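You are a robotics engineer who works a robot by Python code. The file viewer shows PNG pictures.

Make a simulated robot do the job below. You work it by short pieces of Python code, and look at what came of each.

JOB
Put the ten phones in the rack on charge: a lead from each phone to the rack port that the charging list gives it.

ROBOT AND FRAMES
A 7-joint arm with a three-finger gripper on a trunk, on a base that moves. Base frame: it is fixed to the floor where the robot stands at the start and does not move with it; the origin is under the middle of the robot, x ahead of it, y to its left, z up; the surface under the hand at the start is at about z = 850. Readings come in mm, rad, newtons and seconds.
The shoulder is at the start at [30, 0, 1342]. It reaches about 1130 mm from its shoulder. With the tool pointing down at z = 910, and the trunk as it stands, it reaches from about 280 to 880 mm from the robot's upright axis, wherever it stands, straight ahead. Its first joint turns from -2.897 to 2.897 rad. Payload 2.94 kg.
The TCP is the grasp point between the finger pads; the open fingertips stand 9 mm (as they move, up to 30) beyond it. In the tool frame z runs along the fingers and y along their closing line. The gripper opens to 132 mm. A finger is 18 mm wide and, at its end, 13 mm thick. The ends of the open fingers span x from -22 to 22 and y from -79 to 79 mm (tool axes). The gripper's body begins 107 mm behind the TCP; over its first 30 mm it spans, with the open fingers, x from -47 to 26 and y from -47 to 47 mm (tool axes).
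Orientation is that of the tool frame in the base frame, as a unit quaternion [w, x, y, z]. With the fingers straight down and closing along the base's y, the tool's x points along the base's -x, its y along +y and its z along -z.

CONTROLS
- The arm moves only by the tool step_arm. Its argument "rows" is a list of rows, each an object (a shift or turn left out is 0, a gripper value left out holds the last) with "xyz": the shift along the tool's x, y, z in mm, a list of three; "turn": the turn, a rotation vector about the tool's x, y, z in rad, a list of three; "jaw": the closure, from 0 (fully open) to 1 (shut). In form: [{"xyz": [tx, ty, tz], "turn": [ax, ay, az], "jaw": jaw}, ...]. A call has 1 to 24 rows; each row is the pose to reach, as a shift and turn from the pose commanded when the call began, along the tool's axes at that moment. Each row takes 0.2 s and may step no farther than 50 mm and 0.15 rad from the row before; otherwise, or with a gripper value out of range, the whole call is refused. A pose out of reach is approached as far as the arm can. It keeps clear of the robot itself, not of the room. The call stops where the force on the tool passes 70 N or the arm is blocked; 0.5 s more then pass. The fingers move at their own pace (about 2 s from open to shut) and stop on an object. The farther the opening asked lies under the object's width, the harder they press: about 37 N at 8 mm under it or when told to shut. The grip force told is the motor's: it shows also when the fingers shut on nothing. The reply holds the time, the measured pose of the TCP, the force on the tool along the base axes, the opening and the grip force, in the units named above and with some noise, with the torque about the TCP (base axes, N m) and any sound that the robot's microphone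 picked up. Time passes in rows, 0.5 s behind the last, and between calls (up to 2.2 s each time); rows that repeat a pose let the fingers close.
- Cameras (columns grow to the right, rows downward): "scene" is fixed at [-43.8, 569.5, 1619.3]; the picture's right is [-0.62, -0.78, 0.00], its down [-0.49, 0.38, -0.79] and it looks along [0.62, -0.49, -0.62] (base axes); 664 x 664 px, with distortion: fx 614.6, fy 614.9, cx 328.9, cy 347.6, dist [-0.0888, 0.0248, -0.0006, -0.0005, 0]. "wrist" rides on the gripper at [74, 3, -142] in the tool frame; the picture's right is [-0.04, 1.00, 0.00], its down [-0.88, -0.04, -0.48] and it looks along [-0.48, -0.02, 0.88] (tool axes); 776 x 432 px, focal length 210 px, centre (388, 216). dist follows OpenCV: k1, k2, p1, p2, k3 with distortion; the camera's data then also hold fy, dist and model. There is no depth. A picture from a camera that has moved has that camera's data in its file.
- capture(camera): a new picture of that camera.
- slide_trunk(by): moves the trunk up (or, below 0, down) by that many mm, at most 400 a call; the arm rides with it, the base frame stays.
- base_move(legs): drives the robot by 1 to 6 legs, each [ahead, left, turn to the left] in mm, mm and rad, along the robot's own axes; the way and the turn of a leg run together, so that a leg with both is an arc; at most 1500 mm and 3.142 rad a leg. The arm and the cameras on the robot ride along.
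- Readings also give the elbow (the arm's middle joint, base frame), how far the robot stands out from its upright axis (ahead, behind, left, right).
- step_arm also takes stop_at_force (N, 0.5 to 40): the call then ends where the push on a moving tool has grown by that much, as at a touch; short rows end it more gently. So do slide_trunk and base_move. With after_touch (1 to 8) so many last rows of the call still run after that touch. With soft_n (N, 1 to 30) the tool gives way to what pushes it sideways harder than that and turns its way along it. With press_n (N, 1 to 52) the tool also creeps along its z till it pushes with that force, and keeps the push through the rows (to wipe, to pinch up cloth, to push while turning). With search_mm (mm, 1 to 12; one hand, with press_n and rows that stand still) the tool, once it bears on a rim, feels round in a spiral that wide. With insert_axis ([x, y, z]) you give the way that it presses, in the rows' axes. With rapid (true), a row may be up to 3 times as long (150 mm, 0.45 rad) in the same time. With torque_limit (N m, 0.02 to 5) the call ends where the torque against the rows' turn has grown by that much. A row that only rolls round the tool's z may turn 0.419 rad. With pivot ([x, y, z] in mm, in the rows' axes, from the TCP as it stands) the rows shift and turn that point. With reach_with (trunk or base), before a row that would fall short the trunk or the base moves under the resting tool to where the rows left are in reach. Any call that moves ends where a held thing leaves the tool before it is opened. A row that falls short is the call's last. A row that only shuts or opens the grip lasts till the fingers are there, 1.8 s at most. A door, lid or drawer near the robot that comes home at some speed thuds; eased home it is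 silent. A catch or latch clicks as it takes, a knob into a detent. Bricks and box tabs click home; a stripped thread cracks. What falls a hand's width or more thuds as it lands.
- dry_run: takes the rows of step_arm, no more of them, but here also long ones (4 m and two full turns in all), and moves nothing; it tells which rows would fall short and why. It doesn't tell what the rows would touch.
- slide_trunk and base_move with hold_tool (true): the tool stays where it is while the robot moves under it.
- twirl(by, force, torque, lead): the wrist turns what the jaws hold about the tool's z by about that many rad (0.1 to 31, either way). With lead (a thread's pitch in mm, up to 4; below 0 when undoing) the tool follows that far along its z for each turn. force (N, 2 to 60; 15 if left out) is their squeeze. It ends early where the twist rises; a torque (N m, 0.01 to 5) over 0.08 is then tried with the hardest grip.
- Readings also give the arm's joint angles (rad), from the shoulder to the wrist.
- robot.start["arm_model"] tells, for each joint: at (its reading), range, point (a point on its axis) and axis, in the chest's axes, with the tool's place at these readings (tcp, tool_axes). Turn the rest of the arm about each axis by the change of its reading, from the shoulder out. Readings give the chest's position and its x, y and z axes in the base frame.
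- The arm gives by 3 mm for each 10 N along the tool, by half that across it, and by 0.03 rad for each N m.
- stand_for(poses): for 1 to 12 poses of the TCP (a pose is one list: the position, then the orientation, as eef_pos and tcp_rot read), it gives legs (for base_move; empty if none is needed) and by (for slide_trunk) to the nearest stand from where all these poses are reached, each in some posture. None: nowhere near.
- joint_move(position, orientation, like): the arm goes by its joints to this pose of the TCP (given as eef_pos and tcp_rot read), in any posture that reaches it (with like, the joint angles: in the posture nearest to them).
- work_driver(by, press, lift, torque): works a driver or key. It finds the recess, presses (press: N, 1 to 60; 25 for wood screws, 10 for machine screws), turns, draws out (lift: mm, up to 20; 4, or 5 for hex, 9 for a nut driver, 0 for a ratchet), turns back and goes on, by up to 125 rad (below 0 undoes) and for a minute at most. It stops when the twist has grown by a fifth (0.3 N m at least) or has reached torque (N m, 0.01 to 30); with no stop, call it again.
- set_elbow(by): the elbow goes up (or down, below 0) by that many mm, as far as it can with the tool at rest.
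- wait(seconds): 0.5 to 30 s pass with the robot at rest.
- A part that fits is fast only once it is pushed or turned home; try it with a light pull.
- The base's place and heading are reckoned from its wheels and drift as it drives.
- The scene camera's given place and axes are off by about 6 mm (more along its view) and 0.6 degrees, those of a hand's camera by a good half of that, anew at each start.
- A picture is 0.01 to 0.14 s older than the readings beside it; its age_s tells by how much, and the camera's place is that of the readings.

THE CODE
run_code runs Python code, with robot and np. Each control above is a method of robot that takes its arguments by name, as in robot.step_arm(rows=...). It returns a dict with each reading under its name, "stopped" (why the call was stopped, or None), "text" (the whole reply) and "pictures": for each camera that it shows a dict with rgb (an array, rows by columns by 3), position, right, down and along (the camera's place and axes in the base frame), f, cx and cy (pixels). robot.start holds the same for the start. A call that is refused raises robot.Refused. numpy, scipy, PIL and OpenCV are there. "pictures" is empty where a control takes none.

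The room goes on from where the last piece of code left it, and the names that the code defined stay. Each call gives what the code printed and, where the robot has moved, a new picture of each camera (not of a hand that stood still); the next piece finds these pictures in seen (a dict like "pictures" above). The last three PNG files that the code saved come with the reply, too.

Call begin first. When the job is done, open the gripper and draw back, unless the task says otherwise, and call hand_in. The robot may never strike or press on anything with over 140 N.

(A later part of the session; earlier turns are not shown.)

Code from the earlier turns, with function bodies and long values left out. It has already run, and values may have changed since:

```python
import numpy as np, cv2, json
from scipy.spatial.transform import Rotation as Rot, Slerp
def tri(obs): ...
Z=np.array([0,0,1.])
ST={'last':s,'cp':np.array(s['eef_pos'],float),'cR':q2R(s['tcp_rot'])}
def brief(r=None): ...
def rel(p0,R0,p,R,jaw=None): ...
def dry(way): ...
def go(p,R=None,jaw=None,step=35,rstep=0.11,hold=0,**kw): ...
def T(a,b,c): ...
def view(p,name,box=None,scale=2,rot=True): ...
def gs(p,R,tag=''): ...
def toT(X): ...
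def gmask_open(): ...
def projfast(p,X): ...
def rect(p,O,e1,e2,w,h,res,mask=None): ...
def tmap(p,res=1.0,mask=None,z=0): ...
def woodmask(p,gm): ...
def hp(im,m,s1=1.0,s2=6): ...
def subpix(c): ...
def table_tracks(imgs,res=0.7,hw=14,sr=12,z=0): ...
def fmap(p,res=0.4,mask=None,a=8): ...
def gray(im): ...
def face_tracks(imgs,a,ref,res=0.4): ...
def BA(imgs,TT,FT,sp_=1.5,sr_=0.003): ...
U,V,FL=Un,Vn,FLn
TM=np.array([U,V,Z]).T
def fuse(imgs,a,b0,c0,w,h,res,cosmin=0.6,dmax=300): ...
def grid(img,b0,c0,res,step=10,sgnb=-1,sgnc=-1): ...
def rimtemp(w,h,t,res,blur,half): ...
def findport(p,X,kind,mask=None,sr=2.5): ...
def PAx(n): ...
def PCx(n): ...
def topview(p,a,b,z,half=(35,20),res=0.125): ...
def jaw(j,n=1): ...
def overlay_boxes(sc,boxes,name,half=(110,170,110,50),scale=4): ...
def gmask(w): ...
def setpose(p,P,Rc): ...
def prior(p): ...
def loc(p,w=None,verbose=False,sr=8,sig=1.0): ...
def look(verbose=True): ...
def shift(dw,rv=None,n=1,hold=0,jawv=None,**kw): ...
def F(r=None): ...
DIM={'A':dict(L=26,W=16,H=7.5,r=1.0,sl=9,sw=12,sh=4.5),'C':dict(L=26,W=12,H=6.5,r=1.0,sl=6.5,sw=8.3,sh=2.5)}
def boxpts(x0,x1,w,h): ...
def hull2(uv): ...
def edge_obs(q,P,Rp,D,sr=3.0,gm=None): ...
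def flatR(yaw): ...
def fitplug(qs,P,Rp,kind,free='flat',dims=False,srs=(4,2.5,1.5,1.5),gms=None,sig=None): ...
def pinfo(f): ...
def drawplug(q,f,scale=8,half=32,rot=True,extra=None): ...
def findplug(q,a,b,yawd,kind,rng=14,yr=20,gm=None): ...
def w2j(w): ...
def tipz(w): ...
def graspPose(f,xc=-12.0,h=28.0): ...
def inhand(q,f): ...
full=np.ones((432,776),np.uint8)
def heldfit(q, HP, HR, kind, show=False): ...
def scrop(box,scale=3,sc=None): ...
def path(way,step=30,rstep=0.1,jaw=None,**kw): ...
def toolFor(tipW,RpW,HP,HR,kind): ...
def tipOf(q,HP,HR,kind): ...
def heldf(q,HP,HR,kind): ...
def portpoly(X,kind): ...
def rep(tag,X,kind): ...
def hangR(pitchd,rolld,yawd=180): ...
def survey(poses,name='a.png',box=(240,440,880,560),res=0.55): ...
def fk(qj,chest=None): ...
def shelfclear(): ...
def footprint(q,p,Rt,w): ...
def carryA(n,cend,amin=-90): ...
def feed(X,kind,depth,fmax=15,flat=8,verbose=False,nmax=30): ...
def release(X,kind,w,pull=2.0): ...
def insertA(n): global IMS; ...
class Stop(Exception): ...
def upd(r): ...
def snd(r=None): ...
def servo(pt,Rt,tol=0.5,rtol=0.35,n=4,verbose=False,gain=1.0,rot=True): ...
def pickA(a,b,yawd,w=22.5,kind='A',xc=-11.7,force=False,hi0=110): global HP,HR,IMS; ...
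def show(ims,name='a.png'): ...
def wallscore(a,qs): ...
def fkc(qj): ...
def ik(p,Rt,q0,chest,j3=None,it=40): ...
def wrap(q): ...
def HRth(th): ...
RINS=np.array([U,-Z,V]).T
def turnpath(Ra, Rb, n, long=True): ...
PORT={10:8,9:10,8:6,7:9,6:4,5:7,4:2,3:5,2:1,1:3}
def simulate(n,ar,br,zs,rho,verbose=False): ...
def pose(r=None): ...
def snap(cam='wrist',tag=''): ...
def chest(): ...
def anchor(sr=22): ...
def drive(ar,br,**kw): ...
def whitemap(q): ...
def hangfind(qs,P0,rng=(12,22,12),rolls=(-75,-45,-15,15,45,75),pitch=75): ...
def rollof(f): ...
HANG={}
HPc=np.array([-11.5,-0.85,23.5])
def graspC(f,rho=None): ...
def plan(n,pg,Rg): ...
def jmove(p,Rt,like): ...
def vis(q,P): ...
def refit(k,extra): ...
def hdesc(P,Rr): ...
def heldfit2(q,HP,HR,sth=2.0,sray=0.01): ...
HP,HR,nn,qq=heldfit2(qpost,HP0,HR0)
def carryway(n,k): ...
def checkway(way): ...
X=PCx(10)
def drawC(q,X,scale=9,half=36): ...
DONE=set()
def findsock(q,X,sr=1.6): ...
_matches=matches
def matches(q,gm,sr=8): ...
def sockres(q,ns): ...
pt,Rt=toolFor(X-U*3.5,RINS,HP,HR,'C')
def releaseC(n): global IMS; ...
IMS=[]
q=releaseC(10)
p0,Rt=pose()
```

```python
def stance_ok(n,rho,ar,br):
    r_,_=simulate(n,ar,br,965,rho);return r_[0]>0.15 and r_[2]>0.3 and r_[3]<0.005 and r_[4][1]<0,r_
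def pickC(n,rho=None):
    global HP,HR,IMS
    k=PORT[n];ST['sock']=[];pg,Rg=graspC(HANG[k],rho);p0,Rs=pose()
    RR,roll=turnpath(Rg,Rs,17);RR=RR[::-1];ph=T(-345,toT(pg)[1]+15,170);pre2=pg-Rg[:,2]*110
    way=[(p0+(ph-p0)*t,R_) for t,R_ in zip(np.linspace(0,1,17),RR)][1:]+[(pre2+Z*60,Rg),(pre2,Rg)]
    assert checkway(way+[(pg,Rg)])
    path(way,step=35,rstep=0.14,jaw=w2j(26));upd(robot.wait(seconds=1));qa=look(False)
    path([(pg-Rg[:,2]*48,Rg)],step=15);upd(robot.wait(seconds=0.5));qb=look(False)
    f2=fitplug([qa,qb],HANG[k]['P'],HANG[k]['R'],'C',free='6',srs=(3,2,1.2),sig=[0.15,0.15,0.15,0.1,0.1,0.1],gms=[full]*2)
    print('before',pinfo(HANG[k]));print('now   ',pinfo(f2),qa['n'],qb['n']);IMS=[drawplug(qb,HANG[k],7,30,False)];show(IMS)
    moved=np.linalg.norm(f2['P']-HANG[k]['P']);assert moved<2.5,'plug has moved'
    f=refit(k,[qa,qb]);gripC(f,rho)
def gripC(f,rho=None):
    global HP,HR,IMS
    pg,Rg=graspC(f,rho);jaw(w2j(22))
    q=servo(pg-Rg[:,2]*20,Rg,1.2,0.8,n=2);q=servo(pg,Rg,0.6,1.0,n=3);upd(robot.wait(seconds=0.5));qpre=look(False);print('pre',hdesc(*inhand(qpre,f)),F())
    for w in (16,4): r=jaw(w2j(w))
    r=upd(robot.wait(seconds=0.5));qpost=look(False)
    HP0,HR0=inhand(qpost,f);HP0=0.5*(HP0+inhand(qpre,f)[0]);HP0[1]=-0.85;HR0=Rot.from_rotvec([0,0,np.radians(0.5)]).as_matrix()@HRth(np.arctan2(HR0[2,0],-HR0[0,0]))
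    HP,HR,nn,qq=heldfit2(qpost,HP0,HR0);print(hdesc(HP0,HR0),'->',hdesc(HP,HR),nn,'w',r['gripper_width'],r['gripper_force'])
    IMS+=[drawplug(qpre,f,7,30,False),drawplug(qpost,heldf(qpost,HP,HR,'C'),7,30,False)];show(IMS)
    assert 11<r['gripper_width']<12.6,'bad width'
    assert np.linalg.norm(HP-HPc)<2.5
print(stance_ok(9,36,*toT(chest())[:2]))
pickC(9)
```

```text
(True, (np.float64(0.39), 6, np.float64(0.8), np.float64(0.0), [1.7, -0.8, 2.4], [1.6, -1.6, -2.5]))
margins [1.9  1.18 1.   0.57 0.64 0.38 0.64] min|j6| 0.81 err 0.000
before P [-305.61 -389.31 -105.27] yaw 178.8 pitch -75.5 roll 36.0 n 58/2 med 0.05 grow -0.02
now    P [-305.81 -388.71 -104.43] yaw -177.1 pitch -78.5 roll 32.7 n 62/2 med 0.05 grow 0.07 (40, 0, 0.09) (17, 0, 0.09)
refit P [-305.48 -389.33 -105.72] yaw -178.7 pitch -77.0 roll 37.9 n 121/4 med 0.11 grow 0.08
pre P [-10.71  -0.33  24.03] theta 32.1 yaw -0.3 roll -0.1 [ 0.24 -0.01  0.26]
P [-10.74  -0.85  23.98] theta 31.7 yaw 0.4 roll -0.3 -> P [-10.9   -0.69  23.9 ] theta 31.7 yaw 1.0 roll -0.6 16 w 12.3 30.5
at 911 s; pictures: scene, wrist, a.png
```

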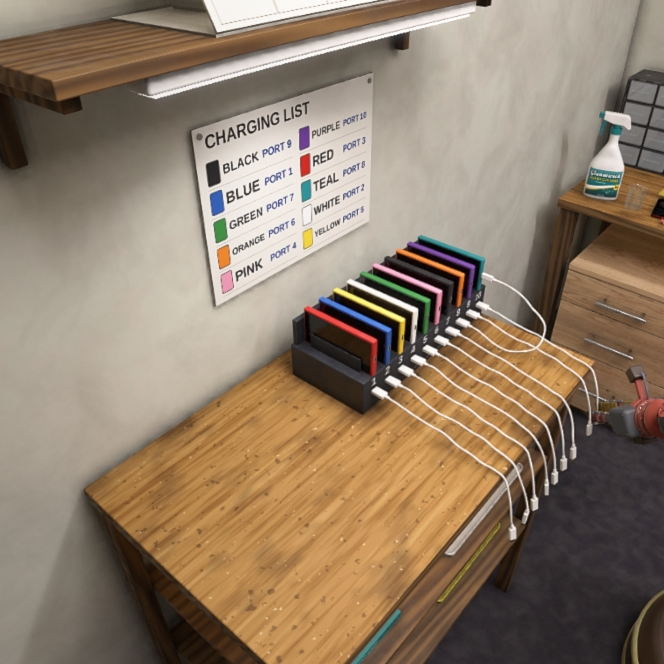

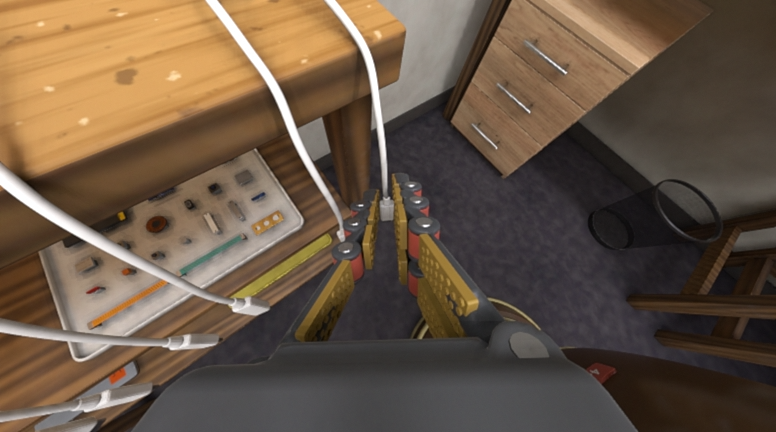

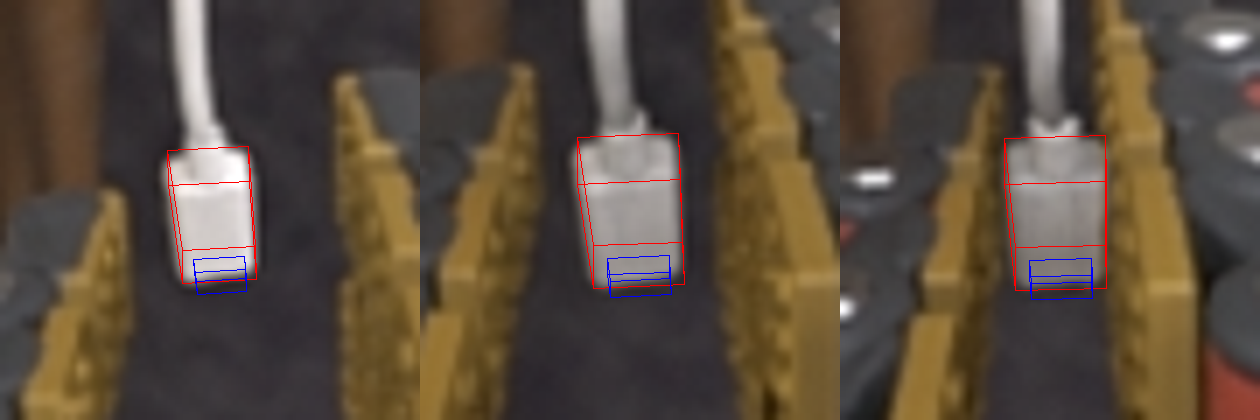

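```python
def carryC(n,pics=True):
    global IMS
    way=carryway(n,PORT[n]);assert checkway(way);IMS=[]
    for seg in (way[:3],way[3:9],way[9:15],way[15:19],way[19:]):
        path(seg,step=15,rstep=0.09,stop_at_force=4)
        if pics and len(IMS)<4: IMS.append(scrop((380,220,644,480),2))
    upd(robot.wait(seconds=0.5));print('carried',ST['last']['joint angles'],F(),ST['last']['gripper_width']);assert ST['last']['gripper_width']>11
    if pics: show(IMS,'b.png')
def aimC(n):
    global IMS
    X=PCx(n);ST['sock']=[m for m in (n,n-1,n-2) if m>=1];q=look();print(sockres(q,ST['sock']))
    a_,b_,nn,qq=heldfit2(q,HP,HR);print('held now',hdesc(a_,b_),nn);IMS=[drawC(q,X,7)]
    ST['sock']=[m for m in (n-1,n-2) if m>=1]
    pt,Rt=toolFor(X-U*3.5,RINS,HP,HR,'C')
    q=servo(pt,Rt,(1.0,0.35,0.35),0.6,n=6);print('aimed',toT(tipOf(q,HP,HR,'C'))-toT(X),F(),q['n']);IMS.append(drawC(q,X,7));show(IMS)
carryC(9);aimC(9)
```

```text
margins [2.04 1.35 1.   0.55 0.79 0.39 0.49] min|j6| 0.86 err 0.000
carried [-0.745, 0.824, 0.143, 1.318, 1.58, -1.578, -2.438] [-0.32  0.12  0.06] 12.3
loc (30, 3, 0.25) tool [ -57.99 -337.29  113.  ] d prior [ 1.75 -1.19  1.14] d eef [ 2.37 -2.14  1.72] rot [-0.    0.21 -0.02]
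{9: [0.0, -0.19, -0.19], 8: [-0.0, -0.08, 0.04], 7: [0.0, -0.13, -0.13]}
held now P [-11.19  -1.85  23.75] theta 31.5 yaw 1.1 roll -0.7 26
aimed [-3.27 -0.85  0.03] [-0.66  0.83  0.1 ] (28, 2, 0.27)
at 943 s; pictures: scene, wrist, b.png, a.png
```

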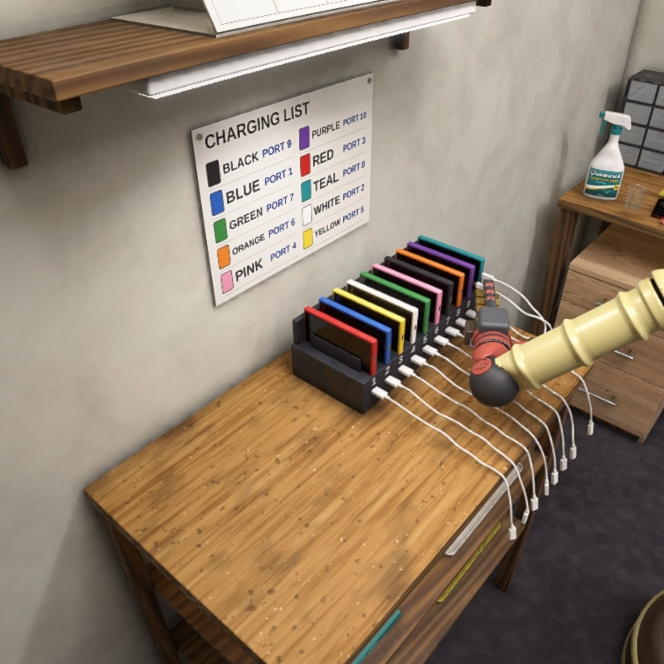

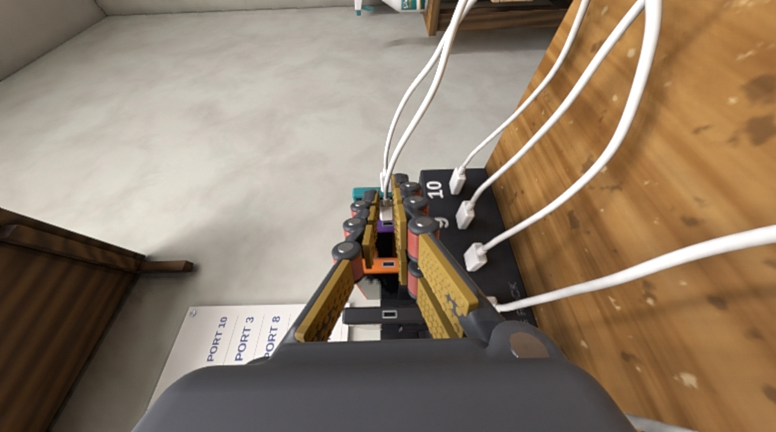

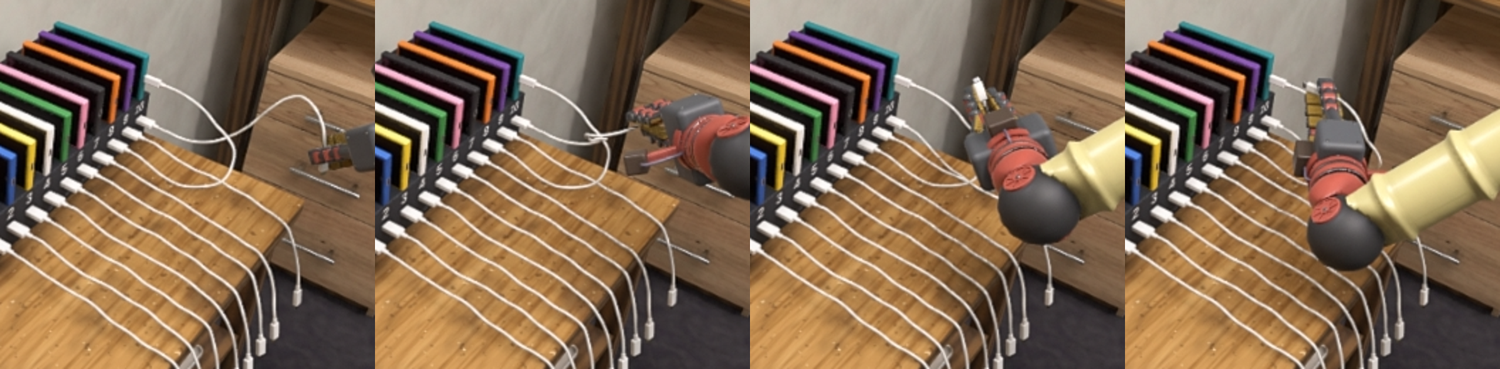

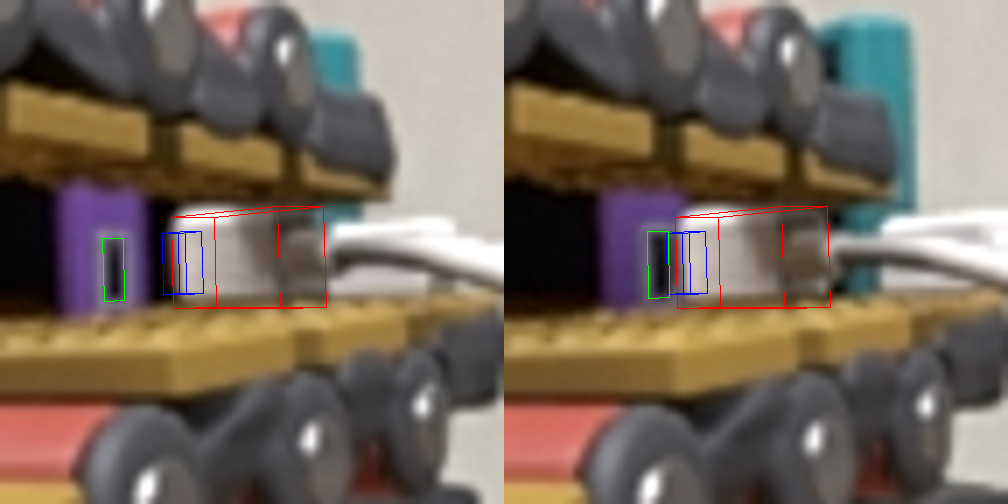

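```python
def releaseC(n):
    global IMS
    X=PCx(n);e0=toT(tipOf(look(False),HP,HR,'C'))-toT(X)
    for i in range(10):
        f_=F();shift(TM@np.array([-np.clip(0.12*(-f_[0]),0.4,1.3),0.1*f_[1],0.1*f_[2]]),hold=2)
        if F()[0]>-3.0: break
    e=toT(tipOf(look(False),HP,HR,'C'))-toT(X);print('eased',F(),'depth %.2f -> %.2f'%(e0[0],e[0]),snd())
    jaw(w2j(24));print('open',F(),snd());Rt=pose()[1]
    shift(-Rt[:,2]*25,n=4,hold=1);shift(-Rt[:,2]*30,n=3,hold=2);q=look(False)
    IMS.append(np.rot90(drawplug(q,dict(P=X-U*11.8,R=RINS,D=DIM['C']),7,36,False),-1));DONE.add(n);print('clear',F(),snd())
    p0,Rt=pose();path([(p0-Rt[:,2]*40+Z*10,Rt),(T(-135,toT(X)[1]+90,200),Rt)],step=15);ST['sock']=[]
def plugC(n):
    global IMS
    X=PCx(n);ok,e,q=feed(X,'C',7,fmax=13,nmax=24);IMS.append(drawC(q,X,7));show(IMS)
    assert ok and e[0]>6.5 and F()[0]<-11,'not home'
    releaseC(n);show(IMS)
IMS=[];plugC(9)
```

```text
-2.4(-0.5,-0.1):-0 -1.2(0.1,0.1):-0 0.2(-0.2,0.0):-0 0.5(-0.1,0.9):1 1.9(0.1,0.3):1 1.9(0.4,0.3):0 2.9(0.0,0.5):4 3.2(-0.1,0.4):5 4.1(0.5,-0.1):7 4.6(0.2,-0.2):7 6.6(0.4,-0.4):7 7.6(0.1,-0.5):6 ['heard: snap'] 8.3(-0.2,-0.4):7 8.3(-0.2,-0.4):7 8.3(-0.1,-0.3):10 8.5(0.4,-0.4):13 F [-13.29  -0.66  -0.92]
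eased [-2.26  0.02 -1.16] depth 8.49 -> 8.43 []
open [-0.9  -0.03 -0.48] []
clear [0.32 0.33 0.16] []
at 963 s; pictures: scene, wrist, a.png
```

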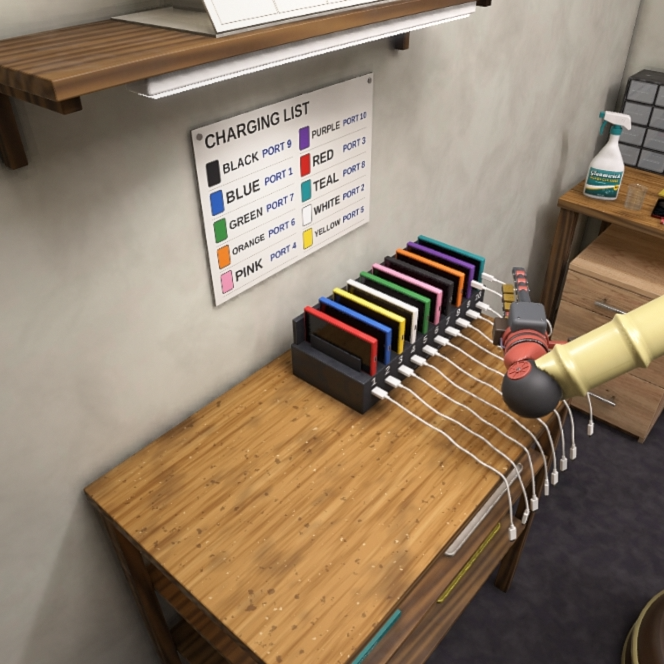

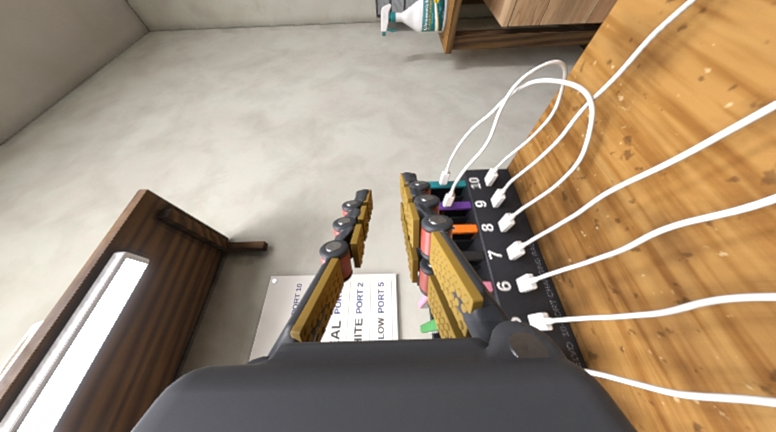

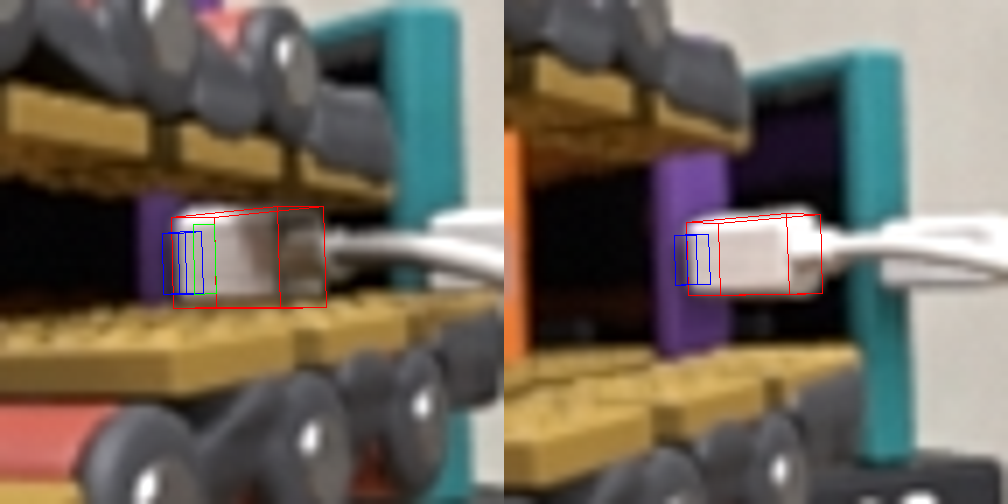

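```python
for n,rho in [(8,25),(7,24)]: print(stance_ok(n,rho,-820,-420))
drive(-820,-420);upd(robot.wait(seconds=1));anchor(12)
pickC(8);I=IMS[-1:]
carryC(8,False);aimC(8);IMS=I+IMS[1:];plugC(8)
```

```text
(True, (np.float64(0.4), 6, np.float64(0.75), np.float64(0.0), [1.7, -0.7, 2.4], [1.6, -1.5, -2.5]))
(True, (np.float64(0.36), 6, np.float64(0.63), np.float64(0.0), [1.4, -0.6, 2.5], [1.6, -1.6, -2.5]))
base [-193.3, -513.8, -0.008] [-819.15 -416.28  112.98] []
anchor (41, 5, 0.14) [0.87 1.16 0.37] [0.07 0.22 0.01]
anchor (39, 5, 0.14) [-0.01  0.02  0.33] [0.06 0.21 0.  ]
margins [1.72 1.19 1.   0.52 0.71 0.34 0.48] min|j6| 0.80 err 0.000
before P [-306.19 -229.44 -104.7 ] yaw 179.8 pitch -79.4 roll 25.3 n 55/2 med 0.04 grow -0.08
now    P [-305.67 -229.38 -104.88] yaw -177.4 pitch -78.1 roll 27.7 n 65/2 med 0.06 grow 0.00 (31, 0, 0.17) (16, 0, 0.22)
refit P [-305.83 -229.34 -104.66] yaw -178.4 pitch -77.8 roll 27.8 n 118/4 med 0.06 grow -0.05
pre P [-11.06  -1.24  23.69] theta 31.7 yaw 0.0 roll 0.0 [-0.11 -0.24 -0.22]
P [-11.13  -0.85  24.27] theta 31.9 yaw 0.4 roll -0.3 -> P [-11.59  -0.65  24.03] theta 31.9 yaw 0.5 roll -0.3 10 w 12.1 29.4
margins [1.9  1.35 1.   0.58 0.79 0.41 0.56] min|j6| 0.83 err 0.000
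carried [-0.721, 0.75, 0.187, 1.398, 1.564, -1.555, -2.386] [ 0.12 -0.22  0.12] 12.1
loc (32, 3, 0.15) tool [ -59.48 -298.86  112.52] d prior [-0.73 -1.13 -0.34] d eef [-0.49 -2.37  0.13] rot [0.08 0.08 0.06]
{8: [0.0, -0.05, 0.05], 7: [0.0, -0.07, -0.15], 6: [-0.0, -0.01, -0.0]}
held now P [-11.95  -1.93  23.85] theta 31.7 yaw 1.1 roll -0.7 28
aimed [-3.5  -0.08 -0.16] [-0.39  0.68  0.3 ] (28, 3, 0.19)
-2.8(0.2,-0.4):-0 -1.8(0.6,-0.4):-0 -0.5(0.8,-0.4):0 0.8(0.3,-0.4):1 1.8(-0.1,0.4):1 2.2(-0.2,0.4):3 2.7(-0.2,0.4):5 3.0(-0.2,0.4):6 4.4(-0.2,-0.4):7 4.9(-0.3,-0.5):8 7.3(0.1,-0.6):6 ['heard: snap'] 7.5(-0.3,-0.5):6 8.1(-0.3,-0.6):9 8.1(-0.3,-0.6):10 8.2(0.1,-0.6):11 8.3(0.4,-0.6):14 F [-14.27  -0.2    0.7 ]
eased [-1.14  0.34 -1.1 ] depth 8.27 -> 8.08 []
open [-0.02  0.1  -0.44] []
clear [-0.01  0.07  0.28] []
at 1041 s; pictures: scene, wrist, a.png
```

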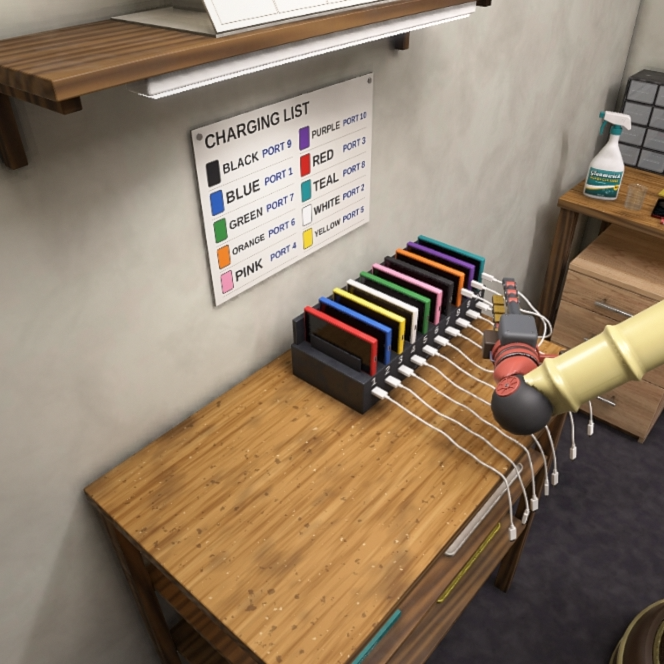

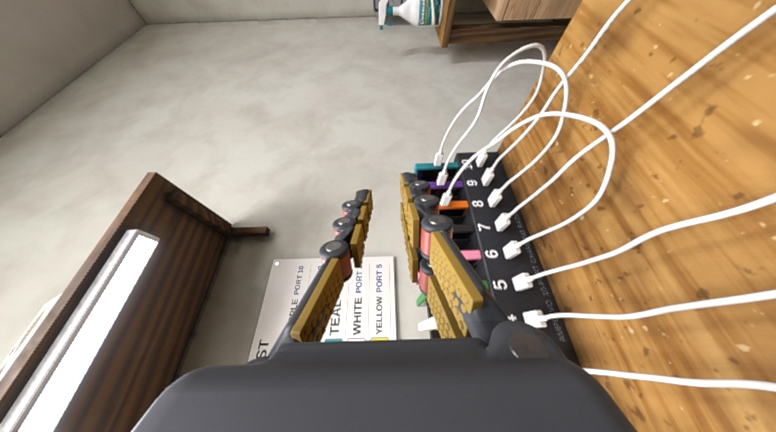

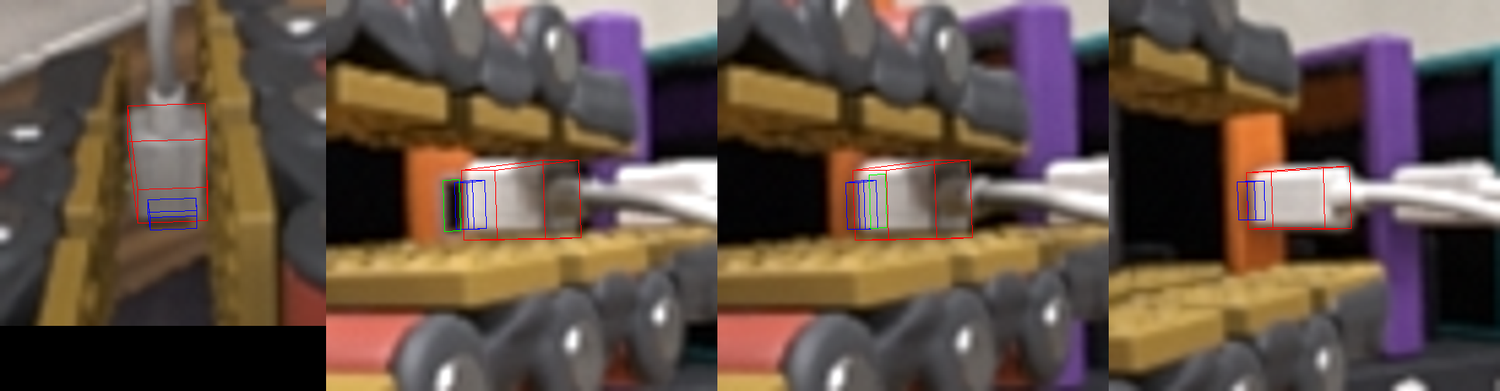

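```python
def carryway(n,k):
    p0,Rs=pose();P0=toT(p0+Rs@HP);bn=toT(PCx(n))[1];Ri=RINS@HR.T
    way=[(T(P0[0]-7,P0[1],-45),Rs),(T(-305,P0[1],25),Rs),(T(-275,P0[1],90),Rs)]
    RR,roll=turnpath(Rs,Ri,17);A=np.array([-275,P0[1],90]);B=np.array([-200,P0[1]*0.6+bn*0.4,180]);C=np.array([-110,bn+12,148])
    for t,R_ in list(zip(np.linspace(0,1,17),RR))[1:]: way.append((T(*((1-t)**2*A+2*t*(1-t)*B+t*t*C)),R_))
    way+=[(T(-70,bn+3,120),Ri),(T(-38,bn,113),Ri)]
    return [(p-R_@HP,R_) for p,R_ in way]
pickC(7);carryC(7);aimC(7)
```

```text
margins [1.97 1.01 1.   0.35 0.61 0.38 0.56] min|j6| 0.63 err 0.000
before P [-308.57 -349.83 -100.79] yaw 177.9 pitch -73.4 roll 23.3 n 60/2 med 0.09 grow -0.18
now    P [-308.6  -349.86 -101.83] yaw 177.7 pitch -76.5 roll 8.9 n 59/2 med 0.07 grow -0.08 (53, 0, 0.12) (25, 0, 0.12)
refit P [-308.61 -349.81 -101.6 ] yaw 177.7 pitch -76.5 roll 12.6 n 124/4 med 0.12 grow -0.12
pre P [-12.05  -0.66  23.56] theta 32.2 yaw 0.0 roll 0.2 [0.17 0.08 0.3 ]
P [-11.75  -0.85  23.47] theta 32.2 yaw 0.4 roll -0.3 -> P [-11.52  -0.88  23.58] theta 32.2 yaw 0.7 roll -0.4 17 w 12.4 29.5
margins [2.02 1.13 1.   0.3  0.87 0.37 0.51] min|j6| 0.48 err 0.000
carried [-0.771, 0.829, 0.11, 1.374, 1.59, -1.588, -2.407] [-0.23 -0.18  0.01] 12.1
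loc (29, 4, 0.28) tool [ -61.02 -257.82  112.9 ] d prior [-0.12 -1.22  0.15] d eef [-0.2  -2.37  0.41] rot [ 0.03 -0.   -0.11]
{7: [0.0, -0.15, -0.21], 6: [0.0, -0.12, -0.01], 5: [0.0, -0.03, -0.02]}
held now P [-12.34  -1.84  23.16] theta 32.0 yaw 0.9 roll -0.6 30
aimed [-3.22 -0.15 -0.1 ] [ 0.56 -0.3  -0.2 ] (29, 4, 0.2)
at 1088 s; pictures: scene, wrist, b.png, a.png
```

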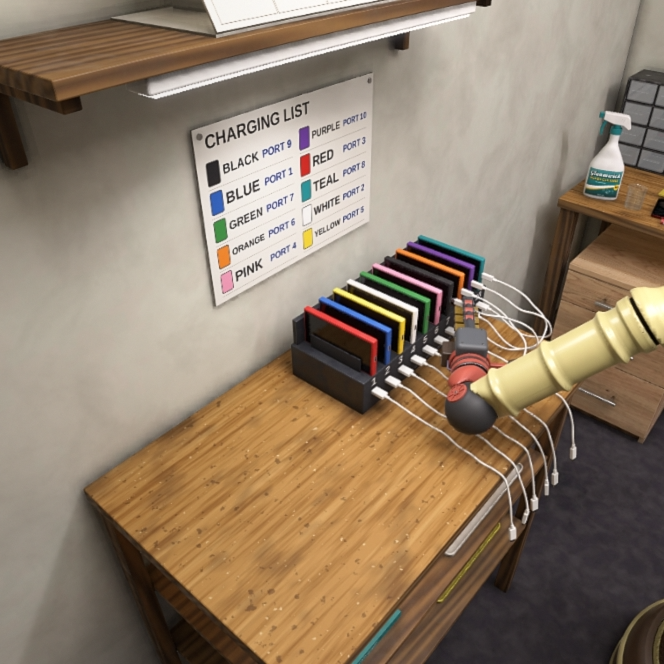

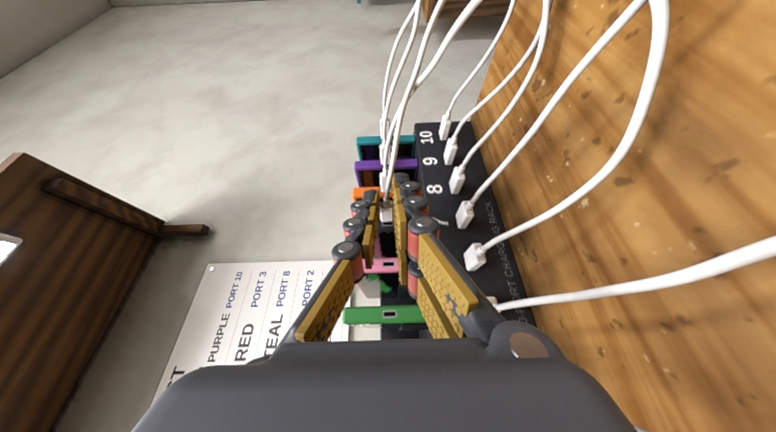

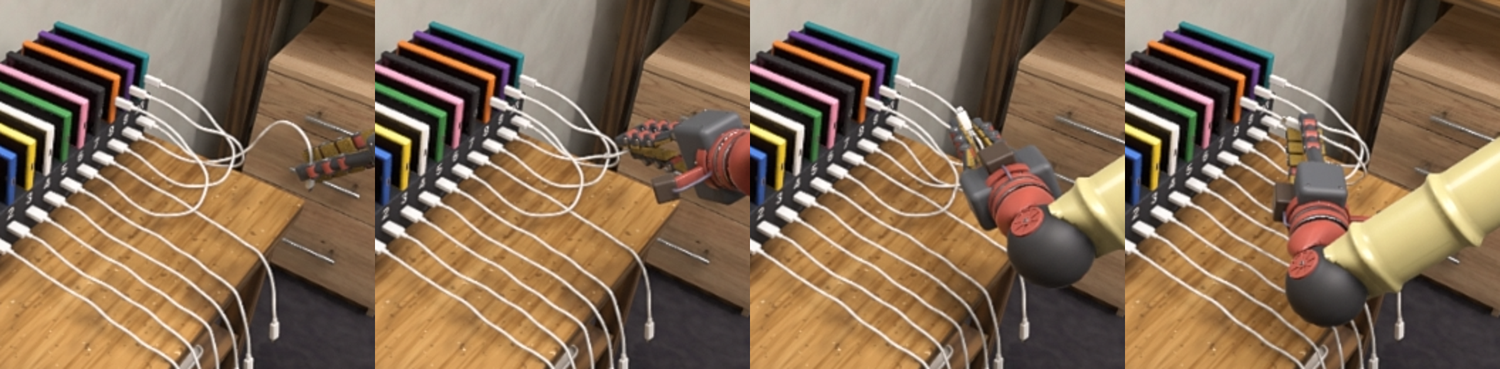

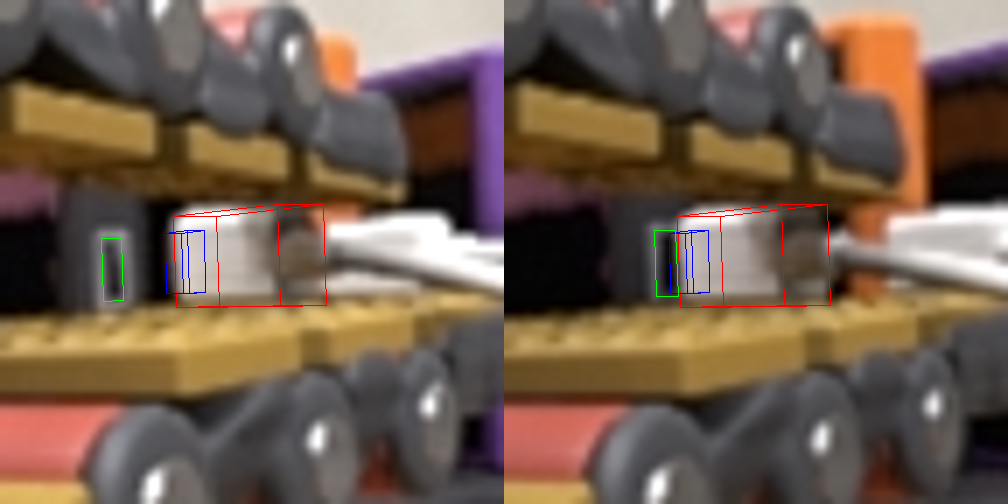

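```python
IMS=[];plugC(7)
for ar,br in [(-800,-400),(-760,-400),(-800,-340)]:
    for rho in (-20,-10,0): print(ar,br,rho,stance_ok(6,rho,ar,br))
```

```text
-2.0(0.1,-0.4):0 -0.8(-0.4,-0.5):1 0.5(-0.3,-0.6):2 0.5(-0.3,-0.6):2 1.2(-0.3,-0.5):5 1.7(-0.1,-0.4):5 2.6(-0.3,-0.4):6 3.0(-0.3,-0.3):8 5.9(-0.4,-0.2):6 ['heard: snap'] 6.3(-0.4,-0.2):8 6.4(-0.4,-0.2):9 6.5(-0.4,-0.2):12 6.5(-0.3,-0.2):12 6.6(0.3,-0.2):17 F [-16.99  -0.66   1.27]
eased [-2.75  0.55 -2.07] depth 6.63 -> 6.40 []
open [-1.5   0.1  -0.68] []
clear [-0.23  0.69 -0.22] []
-800 -400 -20 (np.False_, (np.float64(-2.65), 7, np.float64(0.1), np.float64(0.0), [-3.0, 0.5, 0.1], [-1.5, 1.6, -5.7]))
-800 -400 -10 (np.False_, (np.float64(0.09), 7, np.float64(0.28), np.float64(0.0), [0.7, -0.5, 2.9], [1.6, -1.6, -2.5]))
-800 -400 0 (True, (np.float64(0.33), 6, np.float64(0.48), np.float64(0.0), [1.1, -0.5, 2.6], [1.6, -1.6, -2.5]))
-760 -400 -20 (np.False_, (np.float64(-2.58), 7, np.float64(0.13), np.float64(0.0), [-2.9, 0.5, 0.1], [-1.5, 1.6, -5.6]))
-760 -400 -10 (np.False_, (np.float64(0.07), 7, np.float64(0.33), np.float64(0.0), [0.7, -0.5, 2.9], [1.6, -1.6, -2.4]))
-760 -400 0 (True, (np.float64(0.31), 6, np.float64(0.52), np.float64(0.0), [1.2, -0.6, 2.7], [1.6, -1.6, -2.4]))
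-800 -340 -20 (np.False_, (np.float64(-0.45), 7, np.float64(0.1), np.float64(0.0), [3.0, 0.5, 0.2], [-1.6, 1.6, 0.7]))
-800 -340 -10 (np.False_, (np.float64(-0.05), 7, np.float64(0.19), np.float64(0.0), [0.4, -0.5, 3.0], [1.6, -1.6, -2.4]))
-800 -340 0 (True, (np.float64(0.22), 7, np.float64(0.39), np.float64(0.0), [0.9, -0.5, 2.8], [1.6, -1.6, -2.4]))
at 1107 s; pictures: scene, wrist, a.png
```

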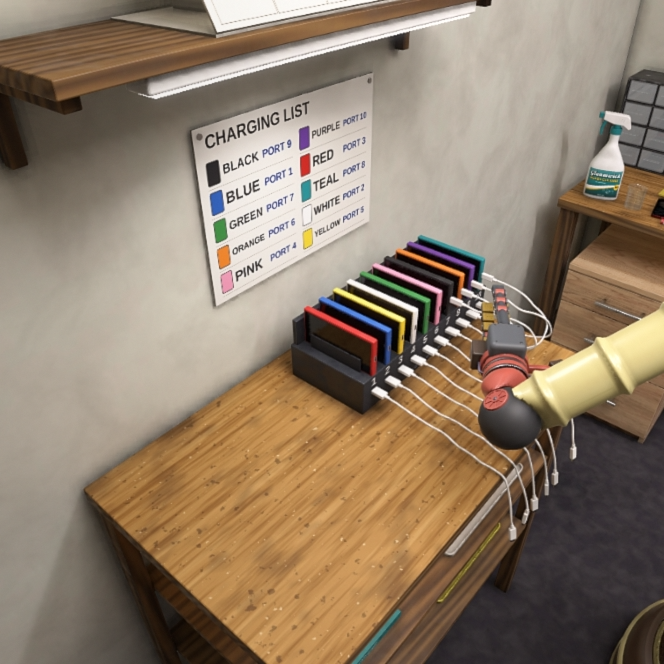

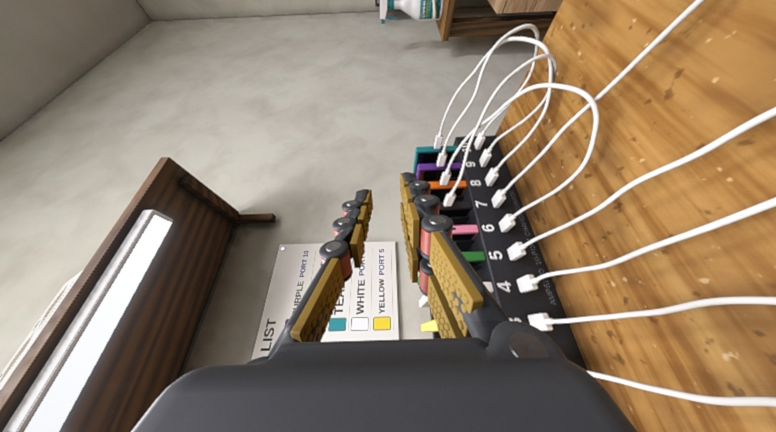

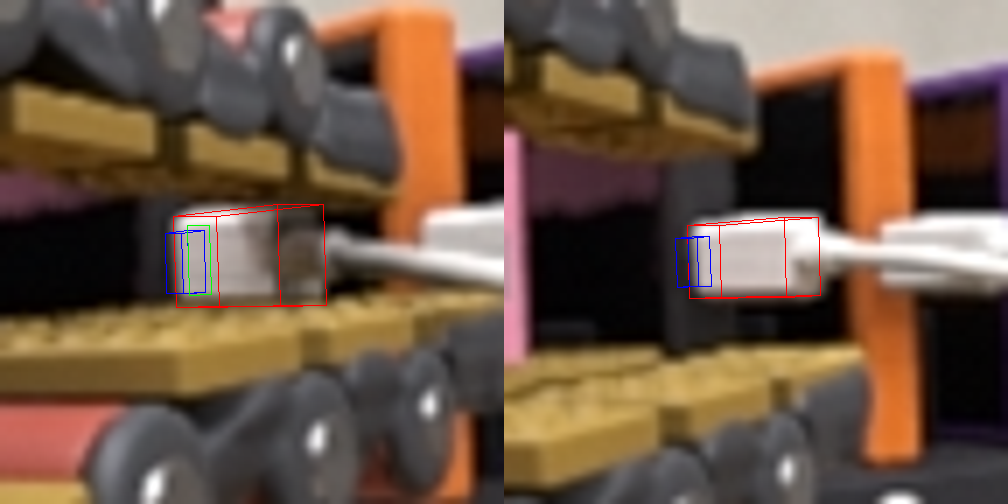

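```python
for ar,br in [(-760,-480),(-740,-540),(-780,-520),(-700,-560),(-720,-580)]:
    for rho in (-24,-16): print(ar,br,rho,stance_ok(6,rho,ar,br)[1])
print(toT(chest()),ST['last'].get('trunk travel left (down, up)'))
```

```text
-760 -480 -24 (np.float64(-2.69), 7, np.float64(0.17), np.float64(0.0), [-2.8, 0.5, 0.0], [-1.5, 1.7, -5.7])
-760 -480 -16 (np.float64(0.09), 7, np.float64(0.32), np.float64(0.0), [0.7, -0.5, 2.9], [1.7, -1.7, -2.6])
-740 -540 -24 (np.float64(-0.01), 7, np.float64(0.26), np.float64(0.0), [0.6, -0.5, 3.0], [1.7, -1.8, -2.6])
-740 -540 -16 (np.float64(0.15), 6, np.float64(0.41), np.float64(0.0), [1.0, -0.5, 2.8], [1.7, -1.8, -2.6])
-780 -520 -24 (np.float64(-0.07), 7, np.float64(0.19), np.float64(0.0), [0.4, -0.4, 3.1], [1.7, -1.7, -2.7])
-780 -520 -16 (np.float64(0.2), 6, np.float64(0.34), np.float64(0.0), [0.9, -0.4, 2.8], [1.7, -1.7, -2.7])
-700 -560 -24 (np.float64(0.05), 7, np.float64(0.33), np.float64(0.0), [0.8, -0.5, 3.0], [1.7, -1.8, -2.6])
-700 -560 -16 (np.float64(0.1), 6, np.float64(0.48), np.float64(0.0), [1.1, -0.5, 2.7], [1.7, -1.8, -2.6])
-720 -580 -24 (np.float64(0.09), 6, np.float64(0.32), np.float64(0.0), [0.8, -0.5, 2.9], [1.7, -1.8, -2.7])
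-720 -580 -16 (np.float64(0.09), 6, np.float64(0.47), np.float64(0.0), [1.2, -0.5, 2.7], [1.7, -1.8, -2.7])
[-819.22 -416.22  116.18] [-33.0, 507.0]
at 1107 s; pictures: none, as the robot has not moved
```

```python
drive(-770,-520,hold_tool=True);r=upd(robot.slide_trunk(by=-20,hold_tool=True));upd(robot.wait(seconds=1));anchor(12);print(ST['last']['joint angles'])
pickC(6,rho=-16)
```

```text
base [-127.6, -608.1, -0.003] [-768.89 -516.53  116.38] []
anchor (49, 4, 0.14) [ 0.93 -3.15 -0.3 ] [0.11 0.28 0.07]
anchor (50, 4, 0.14) [-0.02 -0.03 -0.3 ] [0.12 0.28 0.01]
[-1.068, 0.792, 0.044, 1.253, 1.738, -1.85, -2.608]
margins [1.66 1.1  1.   0.32 0.66 0.22 0.18] min|j6| 0.48 err 0.000
before P [-307.21 -155.06 -104.16] yaw 179.5 pitch -77.9 roll -24.0 n 57/2 med 0.09 grow -0.05
now    P [-306.41 -154.53 -104.37] yaw 177.2 pitch -76.3 roll -26.3 n 64/2 med 0.08 grow -0.08 (40, 0, 0.08) (20, 0, 0.1)
refit P [-307.36 -155.02 -103.12] yaw 178.0 pitch -77.1 roll -25.3 n 121/4 med 0.12 grow -0.14
pre P [-11.57  -1.09  23.5 ] theta 31.6 yaw 0.5 roll 7.1 [ 0.21 -0.03 -0.1 ]
P [-11.88  -0.85  23.4 ] theta 31.5 yaw 0.4 roll -0.3 -> P [-12.39  -1.34  23.13] theta 31.5 yaw 0.5 roll -0.3 9 w 12.5 29.8
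at 1133 s; pictures: scene, wrist, a.png
```

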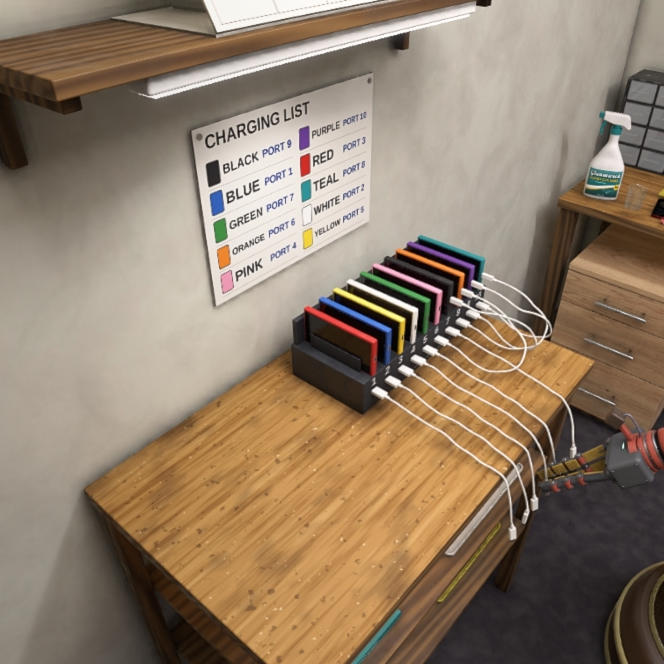

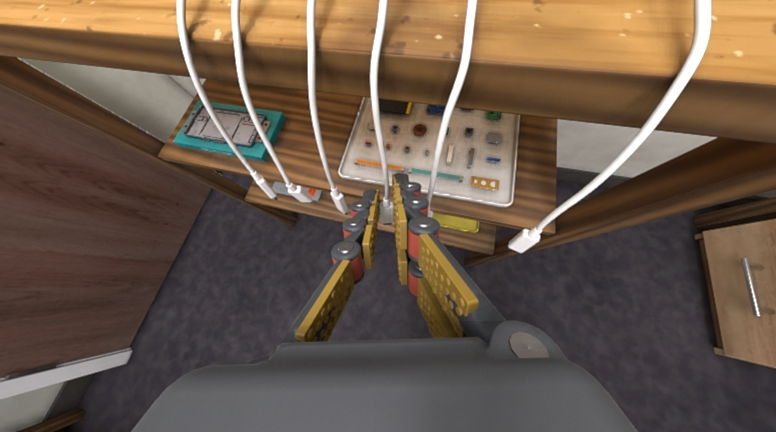

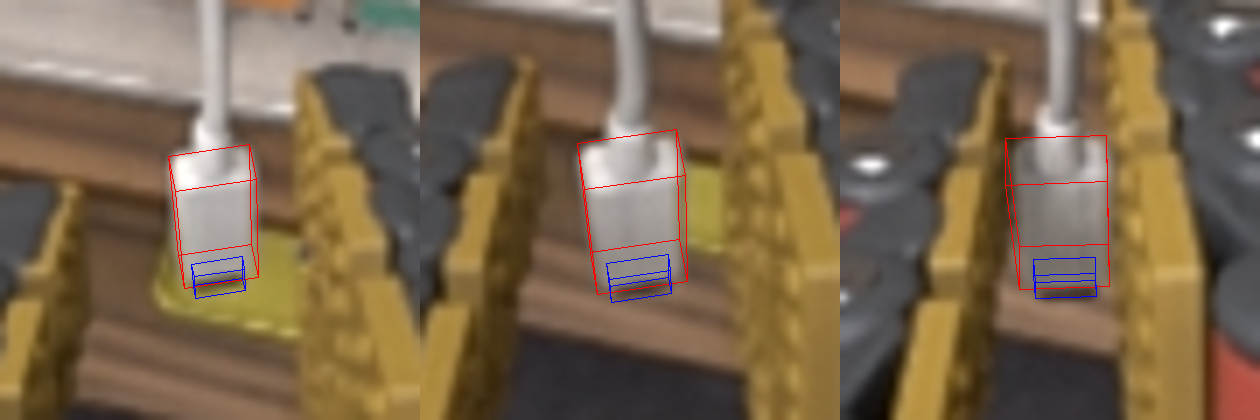

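```python
HP[1]=-1.0;carryC(6,False);aimC(6)
q=look(False);IMS.append(np.rot90(drawplug(q,dict(P=heldf(q,HP,HR,'C')['P'],R=TM*0,D=DIM['C']),12,21,False),-1));show(IMS)
```

```text
margins [1.72 1.24 1.   0.48 0.84 0.18 0.37] min|j6| 0.38 err 0.000
carried [-0.962, 0.955, 0.052, 1.15, 1.703, -1.765, -2.548] [-0.29  0.19 -0.16] 12.1
loc (24, 5, 0.16) tool [ -59.45 -218.45  113.94] d prior [-0.95 -0.25  0.21] d eef [-0.83 -1.84  0.76] rot [ 0.03  0.01 -0.23]
{6: [-0.0, -0.13, -0.02], 5: [0.0, -0.09, -0.1], 4: [-0.0, -0.04, -0.01]}
held now P [-13.47  -1.9   22.57] theta 31.4 yaw 1.1 roll -0.6 29
aimed [-3.7  -0.71 -0.19] [ 0.47 -0.8  -0.1 ] (25, 5, 0.15)
at 1166 s; pictures: scene, wrist, a.png
```

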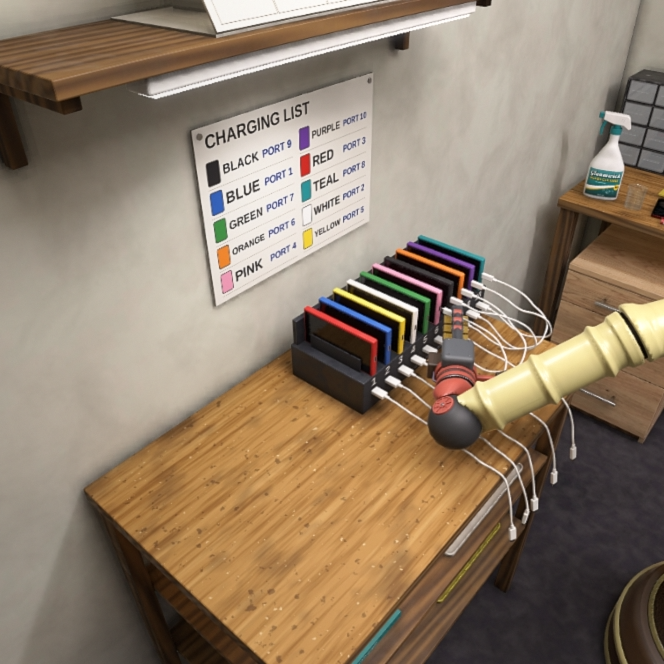

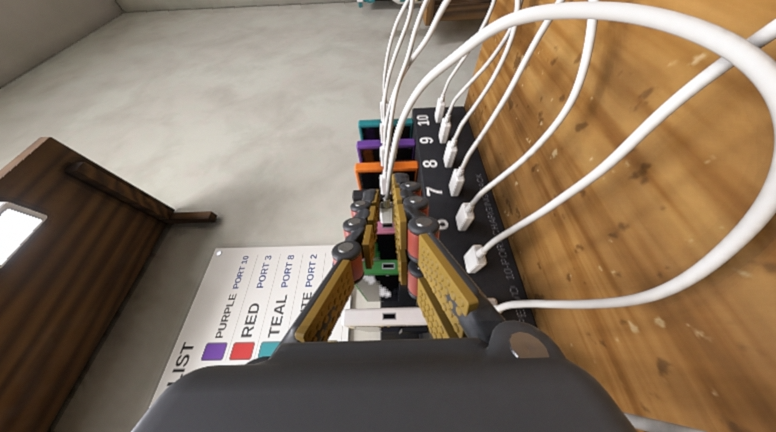

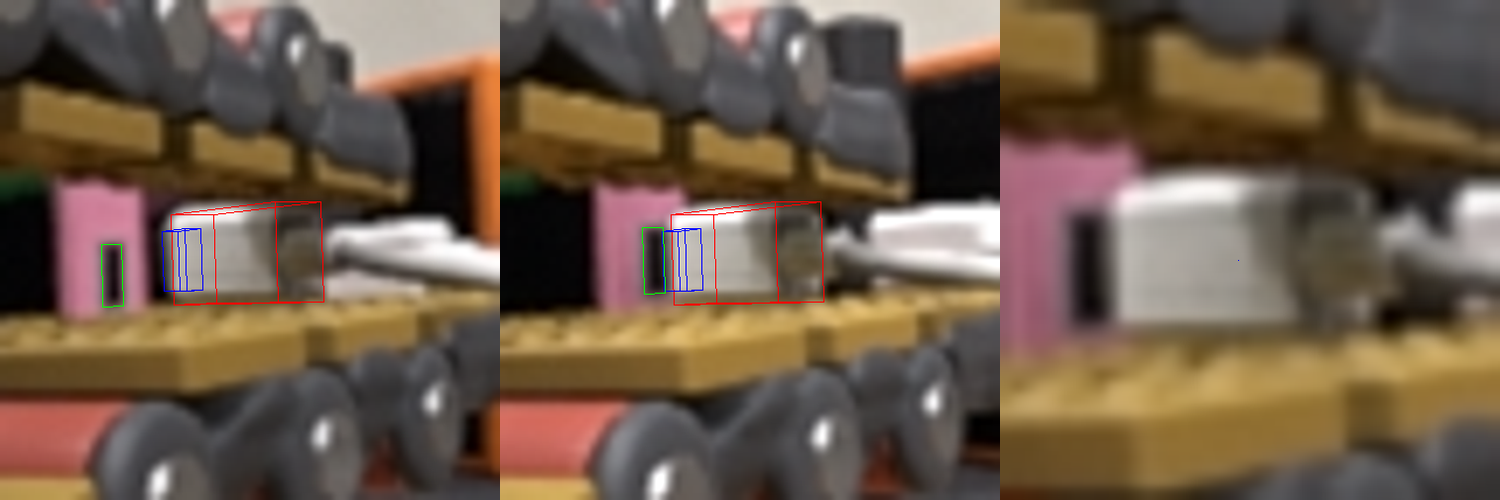

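```python
def aimC(n,blend=0.6):
    global IMS,HP
    X=PCx(n);ST['sock']=[m for m in (n,n-1,n-2) if m>=1];q=look();print(sockres(q,ST['sock']))
    a_,b_,nn,qq=heldfit2(q,HP,HR);print('held now',hdesc(a_,b_),nn)
    assert np.abs(a_-HP)[[0,2]].max()<2,'moved in hand'
    HP=HP+(a_-HP)*[blend,0,blend];HP[1]=-1.15
    ST['sock']=[m for m in (n-1,n-2) if m>=1]
    pt,Rt=toolFor(X-U*4,RINS,HP,HR,'C')
    q=servo(pt,Rt,(1.0,0.35,0.35),0.6,n=6);print('aimed',toT(tipOf(q,HP,HR,'C'))-toT(X),F(),q['n']);IMS=[drawC(q,X,7)];show(IMS)
def plugC(n):
    global IMS
    X=PCx(n);ok,e,q=feed(X,'C',7,fmax=13,nmax=26);IMS.append(drawC(q,X,7));show(IMS)
    assert ok and e[0]>5.5 and F()[0]<-11,'not home'
    releaseC(n);show(IMS)
HP=HP+(np.array([-13.47,0,22.57])-HP)*[0.7,0,0.7];HP[1]=-1.15;ST['sock']=[5,4]
pt,Rt=toolFor(PCx(6)-U*4,RINS,HP,HR,'C');q=servo(pt,Rt,(1.0,0.35,0.35),0.6,n=5);IMS=[drawC(q,PCx(6),7)];plugC(6)
```

```text
-2.6(0.4,-0.0):-0 -1.4(-0.4,-0.2):-0 -0.2(-0.7,-0.4):1 0.7(-0.7,0.3):1 1.7(-0.6,0.2):3 2.5(-0.4,0.2):5 2.9(0.1,0.1):6 3.6(0.1,-0.1):7 5.8(0.3,-0.0):6 ['heard: snap'] 6.2(-0.4,0.0):6 6.2(-0.5,0.0):6 7.1(0.0,-0.1):6 7.2(0.0,-0.1):9 7.3(0.0,-0.1):13 F [-13.05   0.48  -0.42]
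eased [-1.16  0.08 -1.18] depth 7.30 -> 7.15 []
open [-0.58  0.12 -1.38] []
clear [-0.22  0.01  0.38] []
at 1185 s; pictures: scene, wrist, a.png
```

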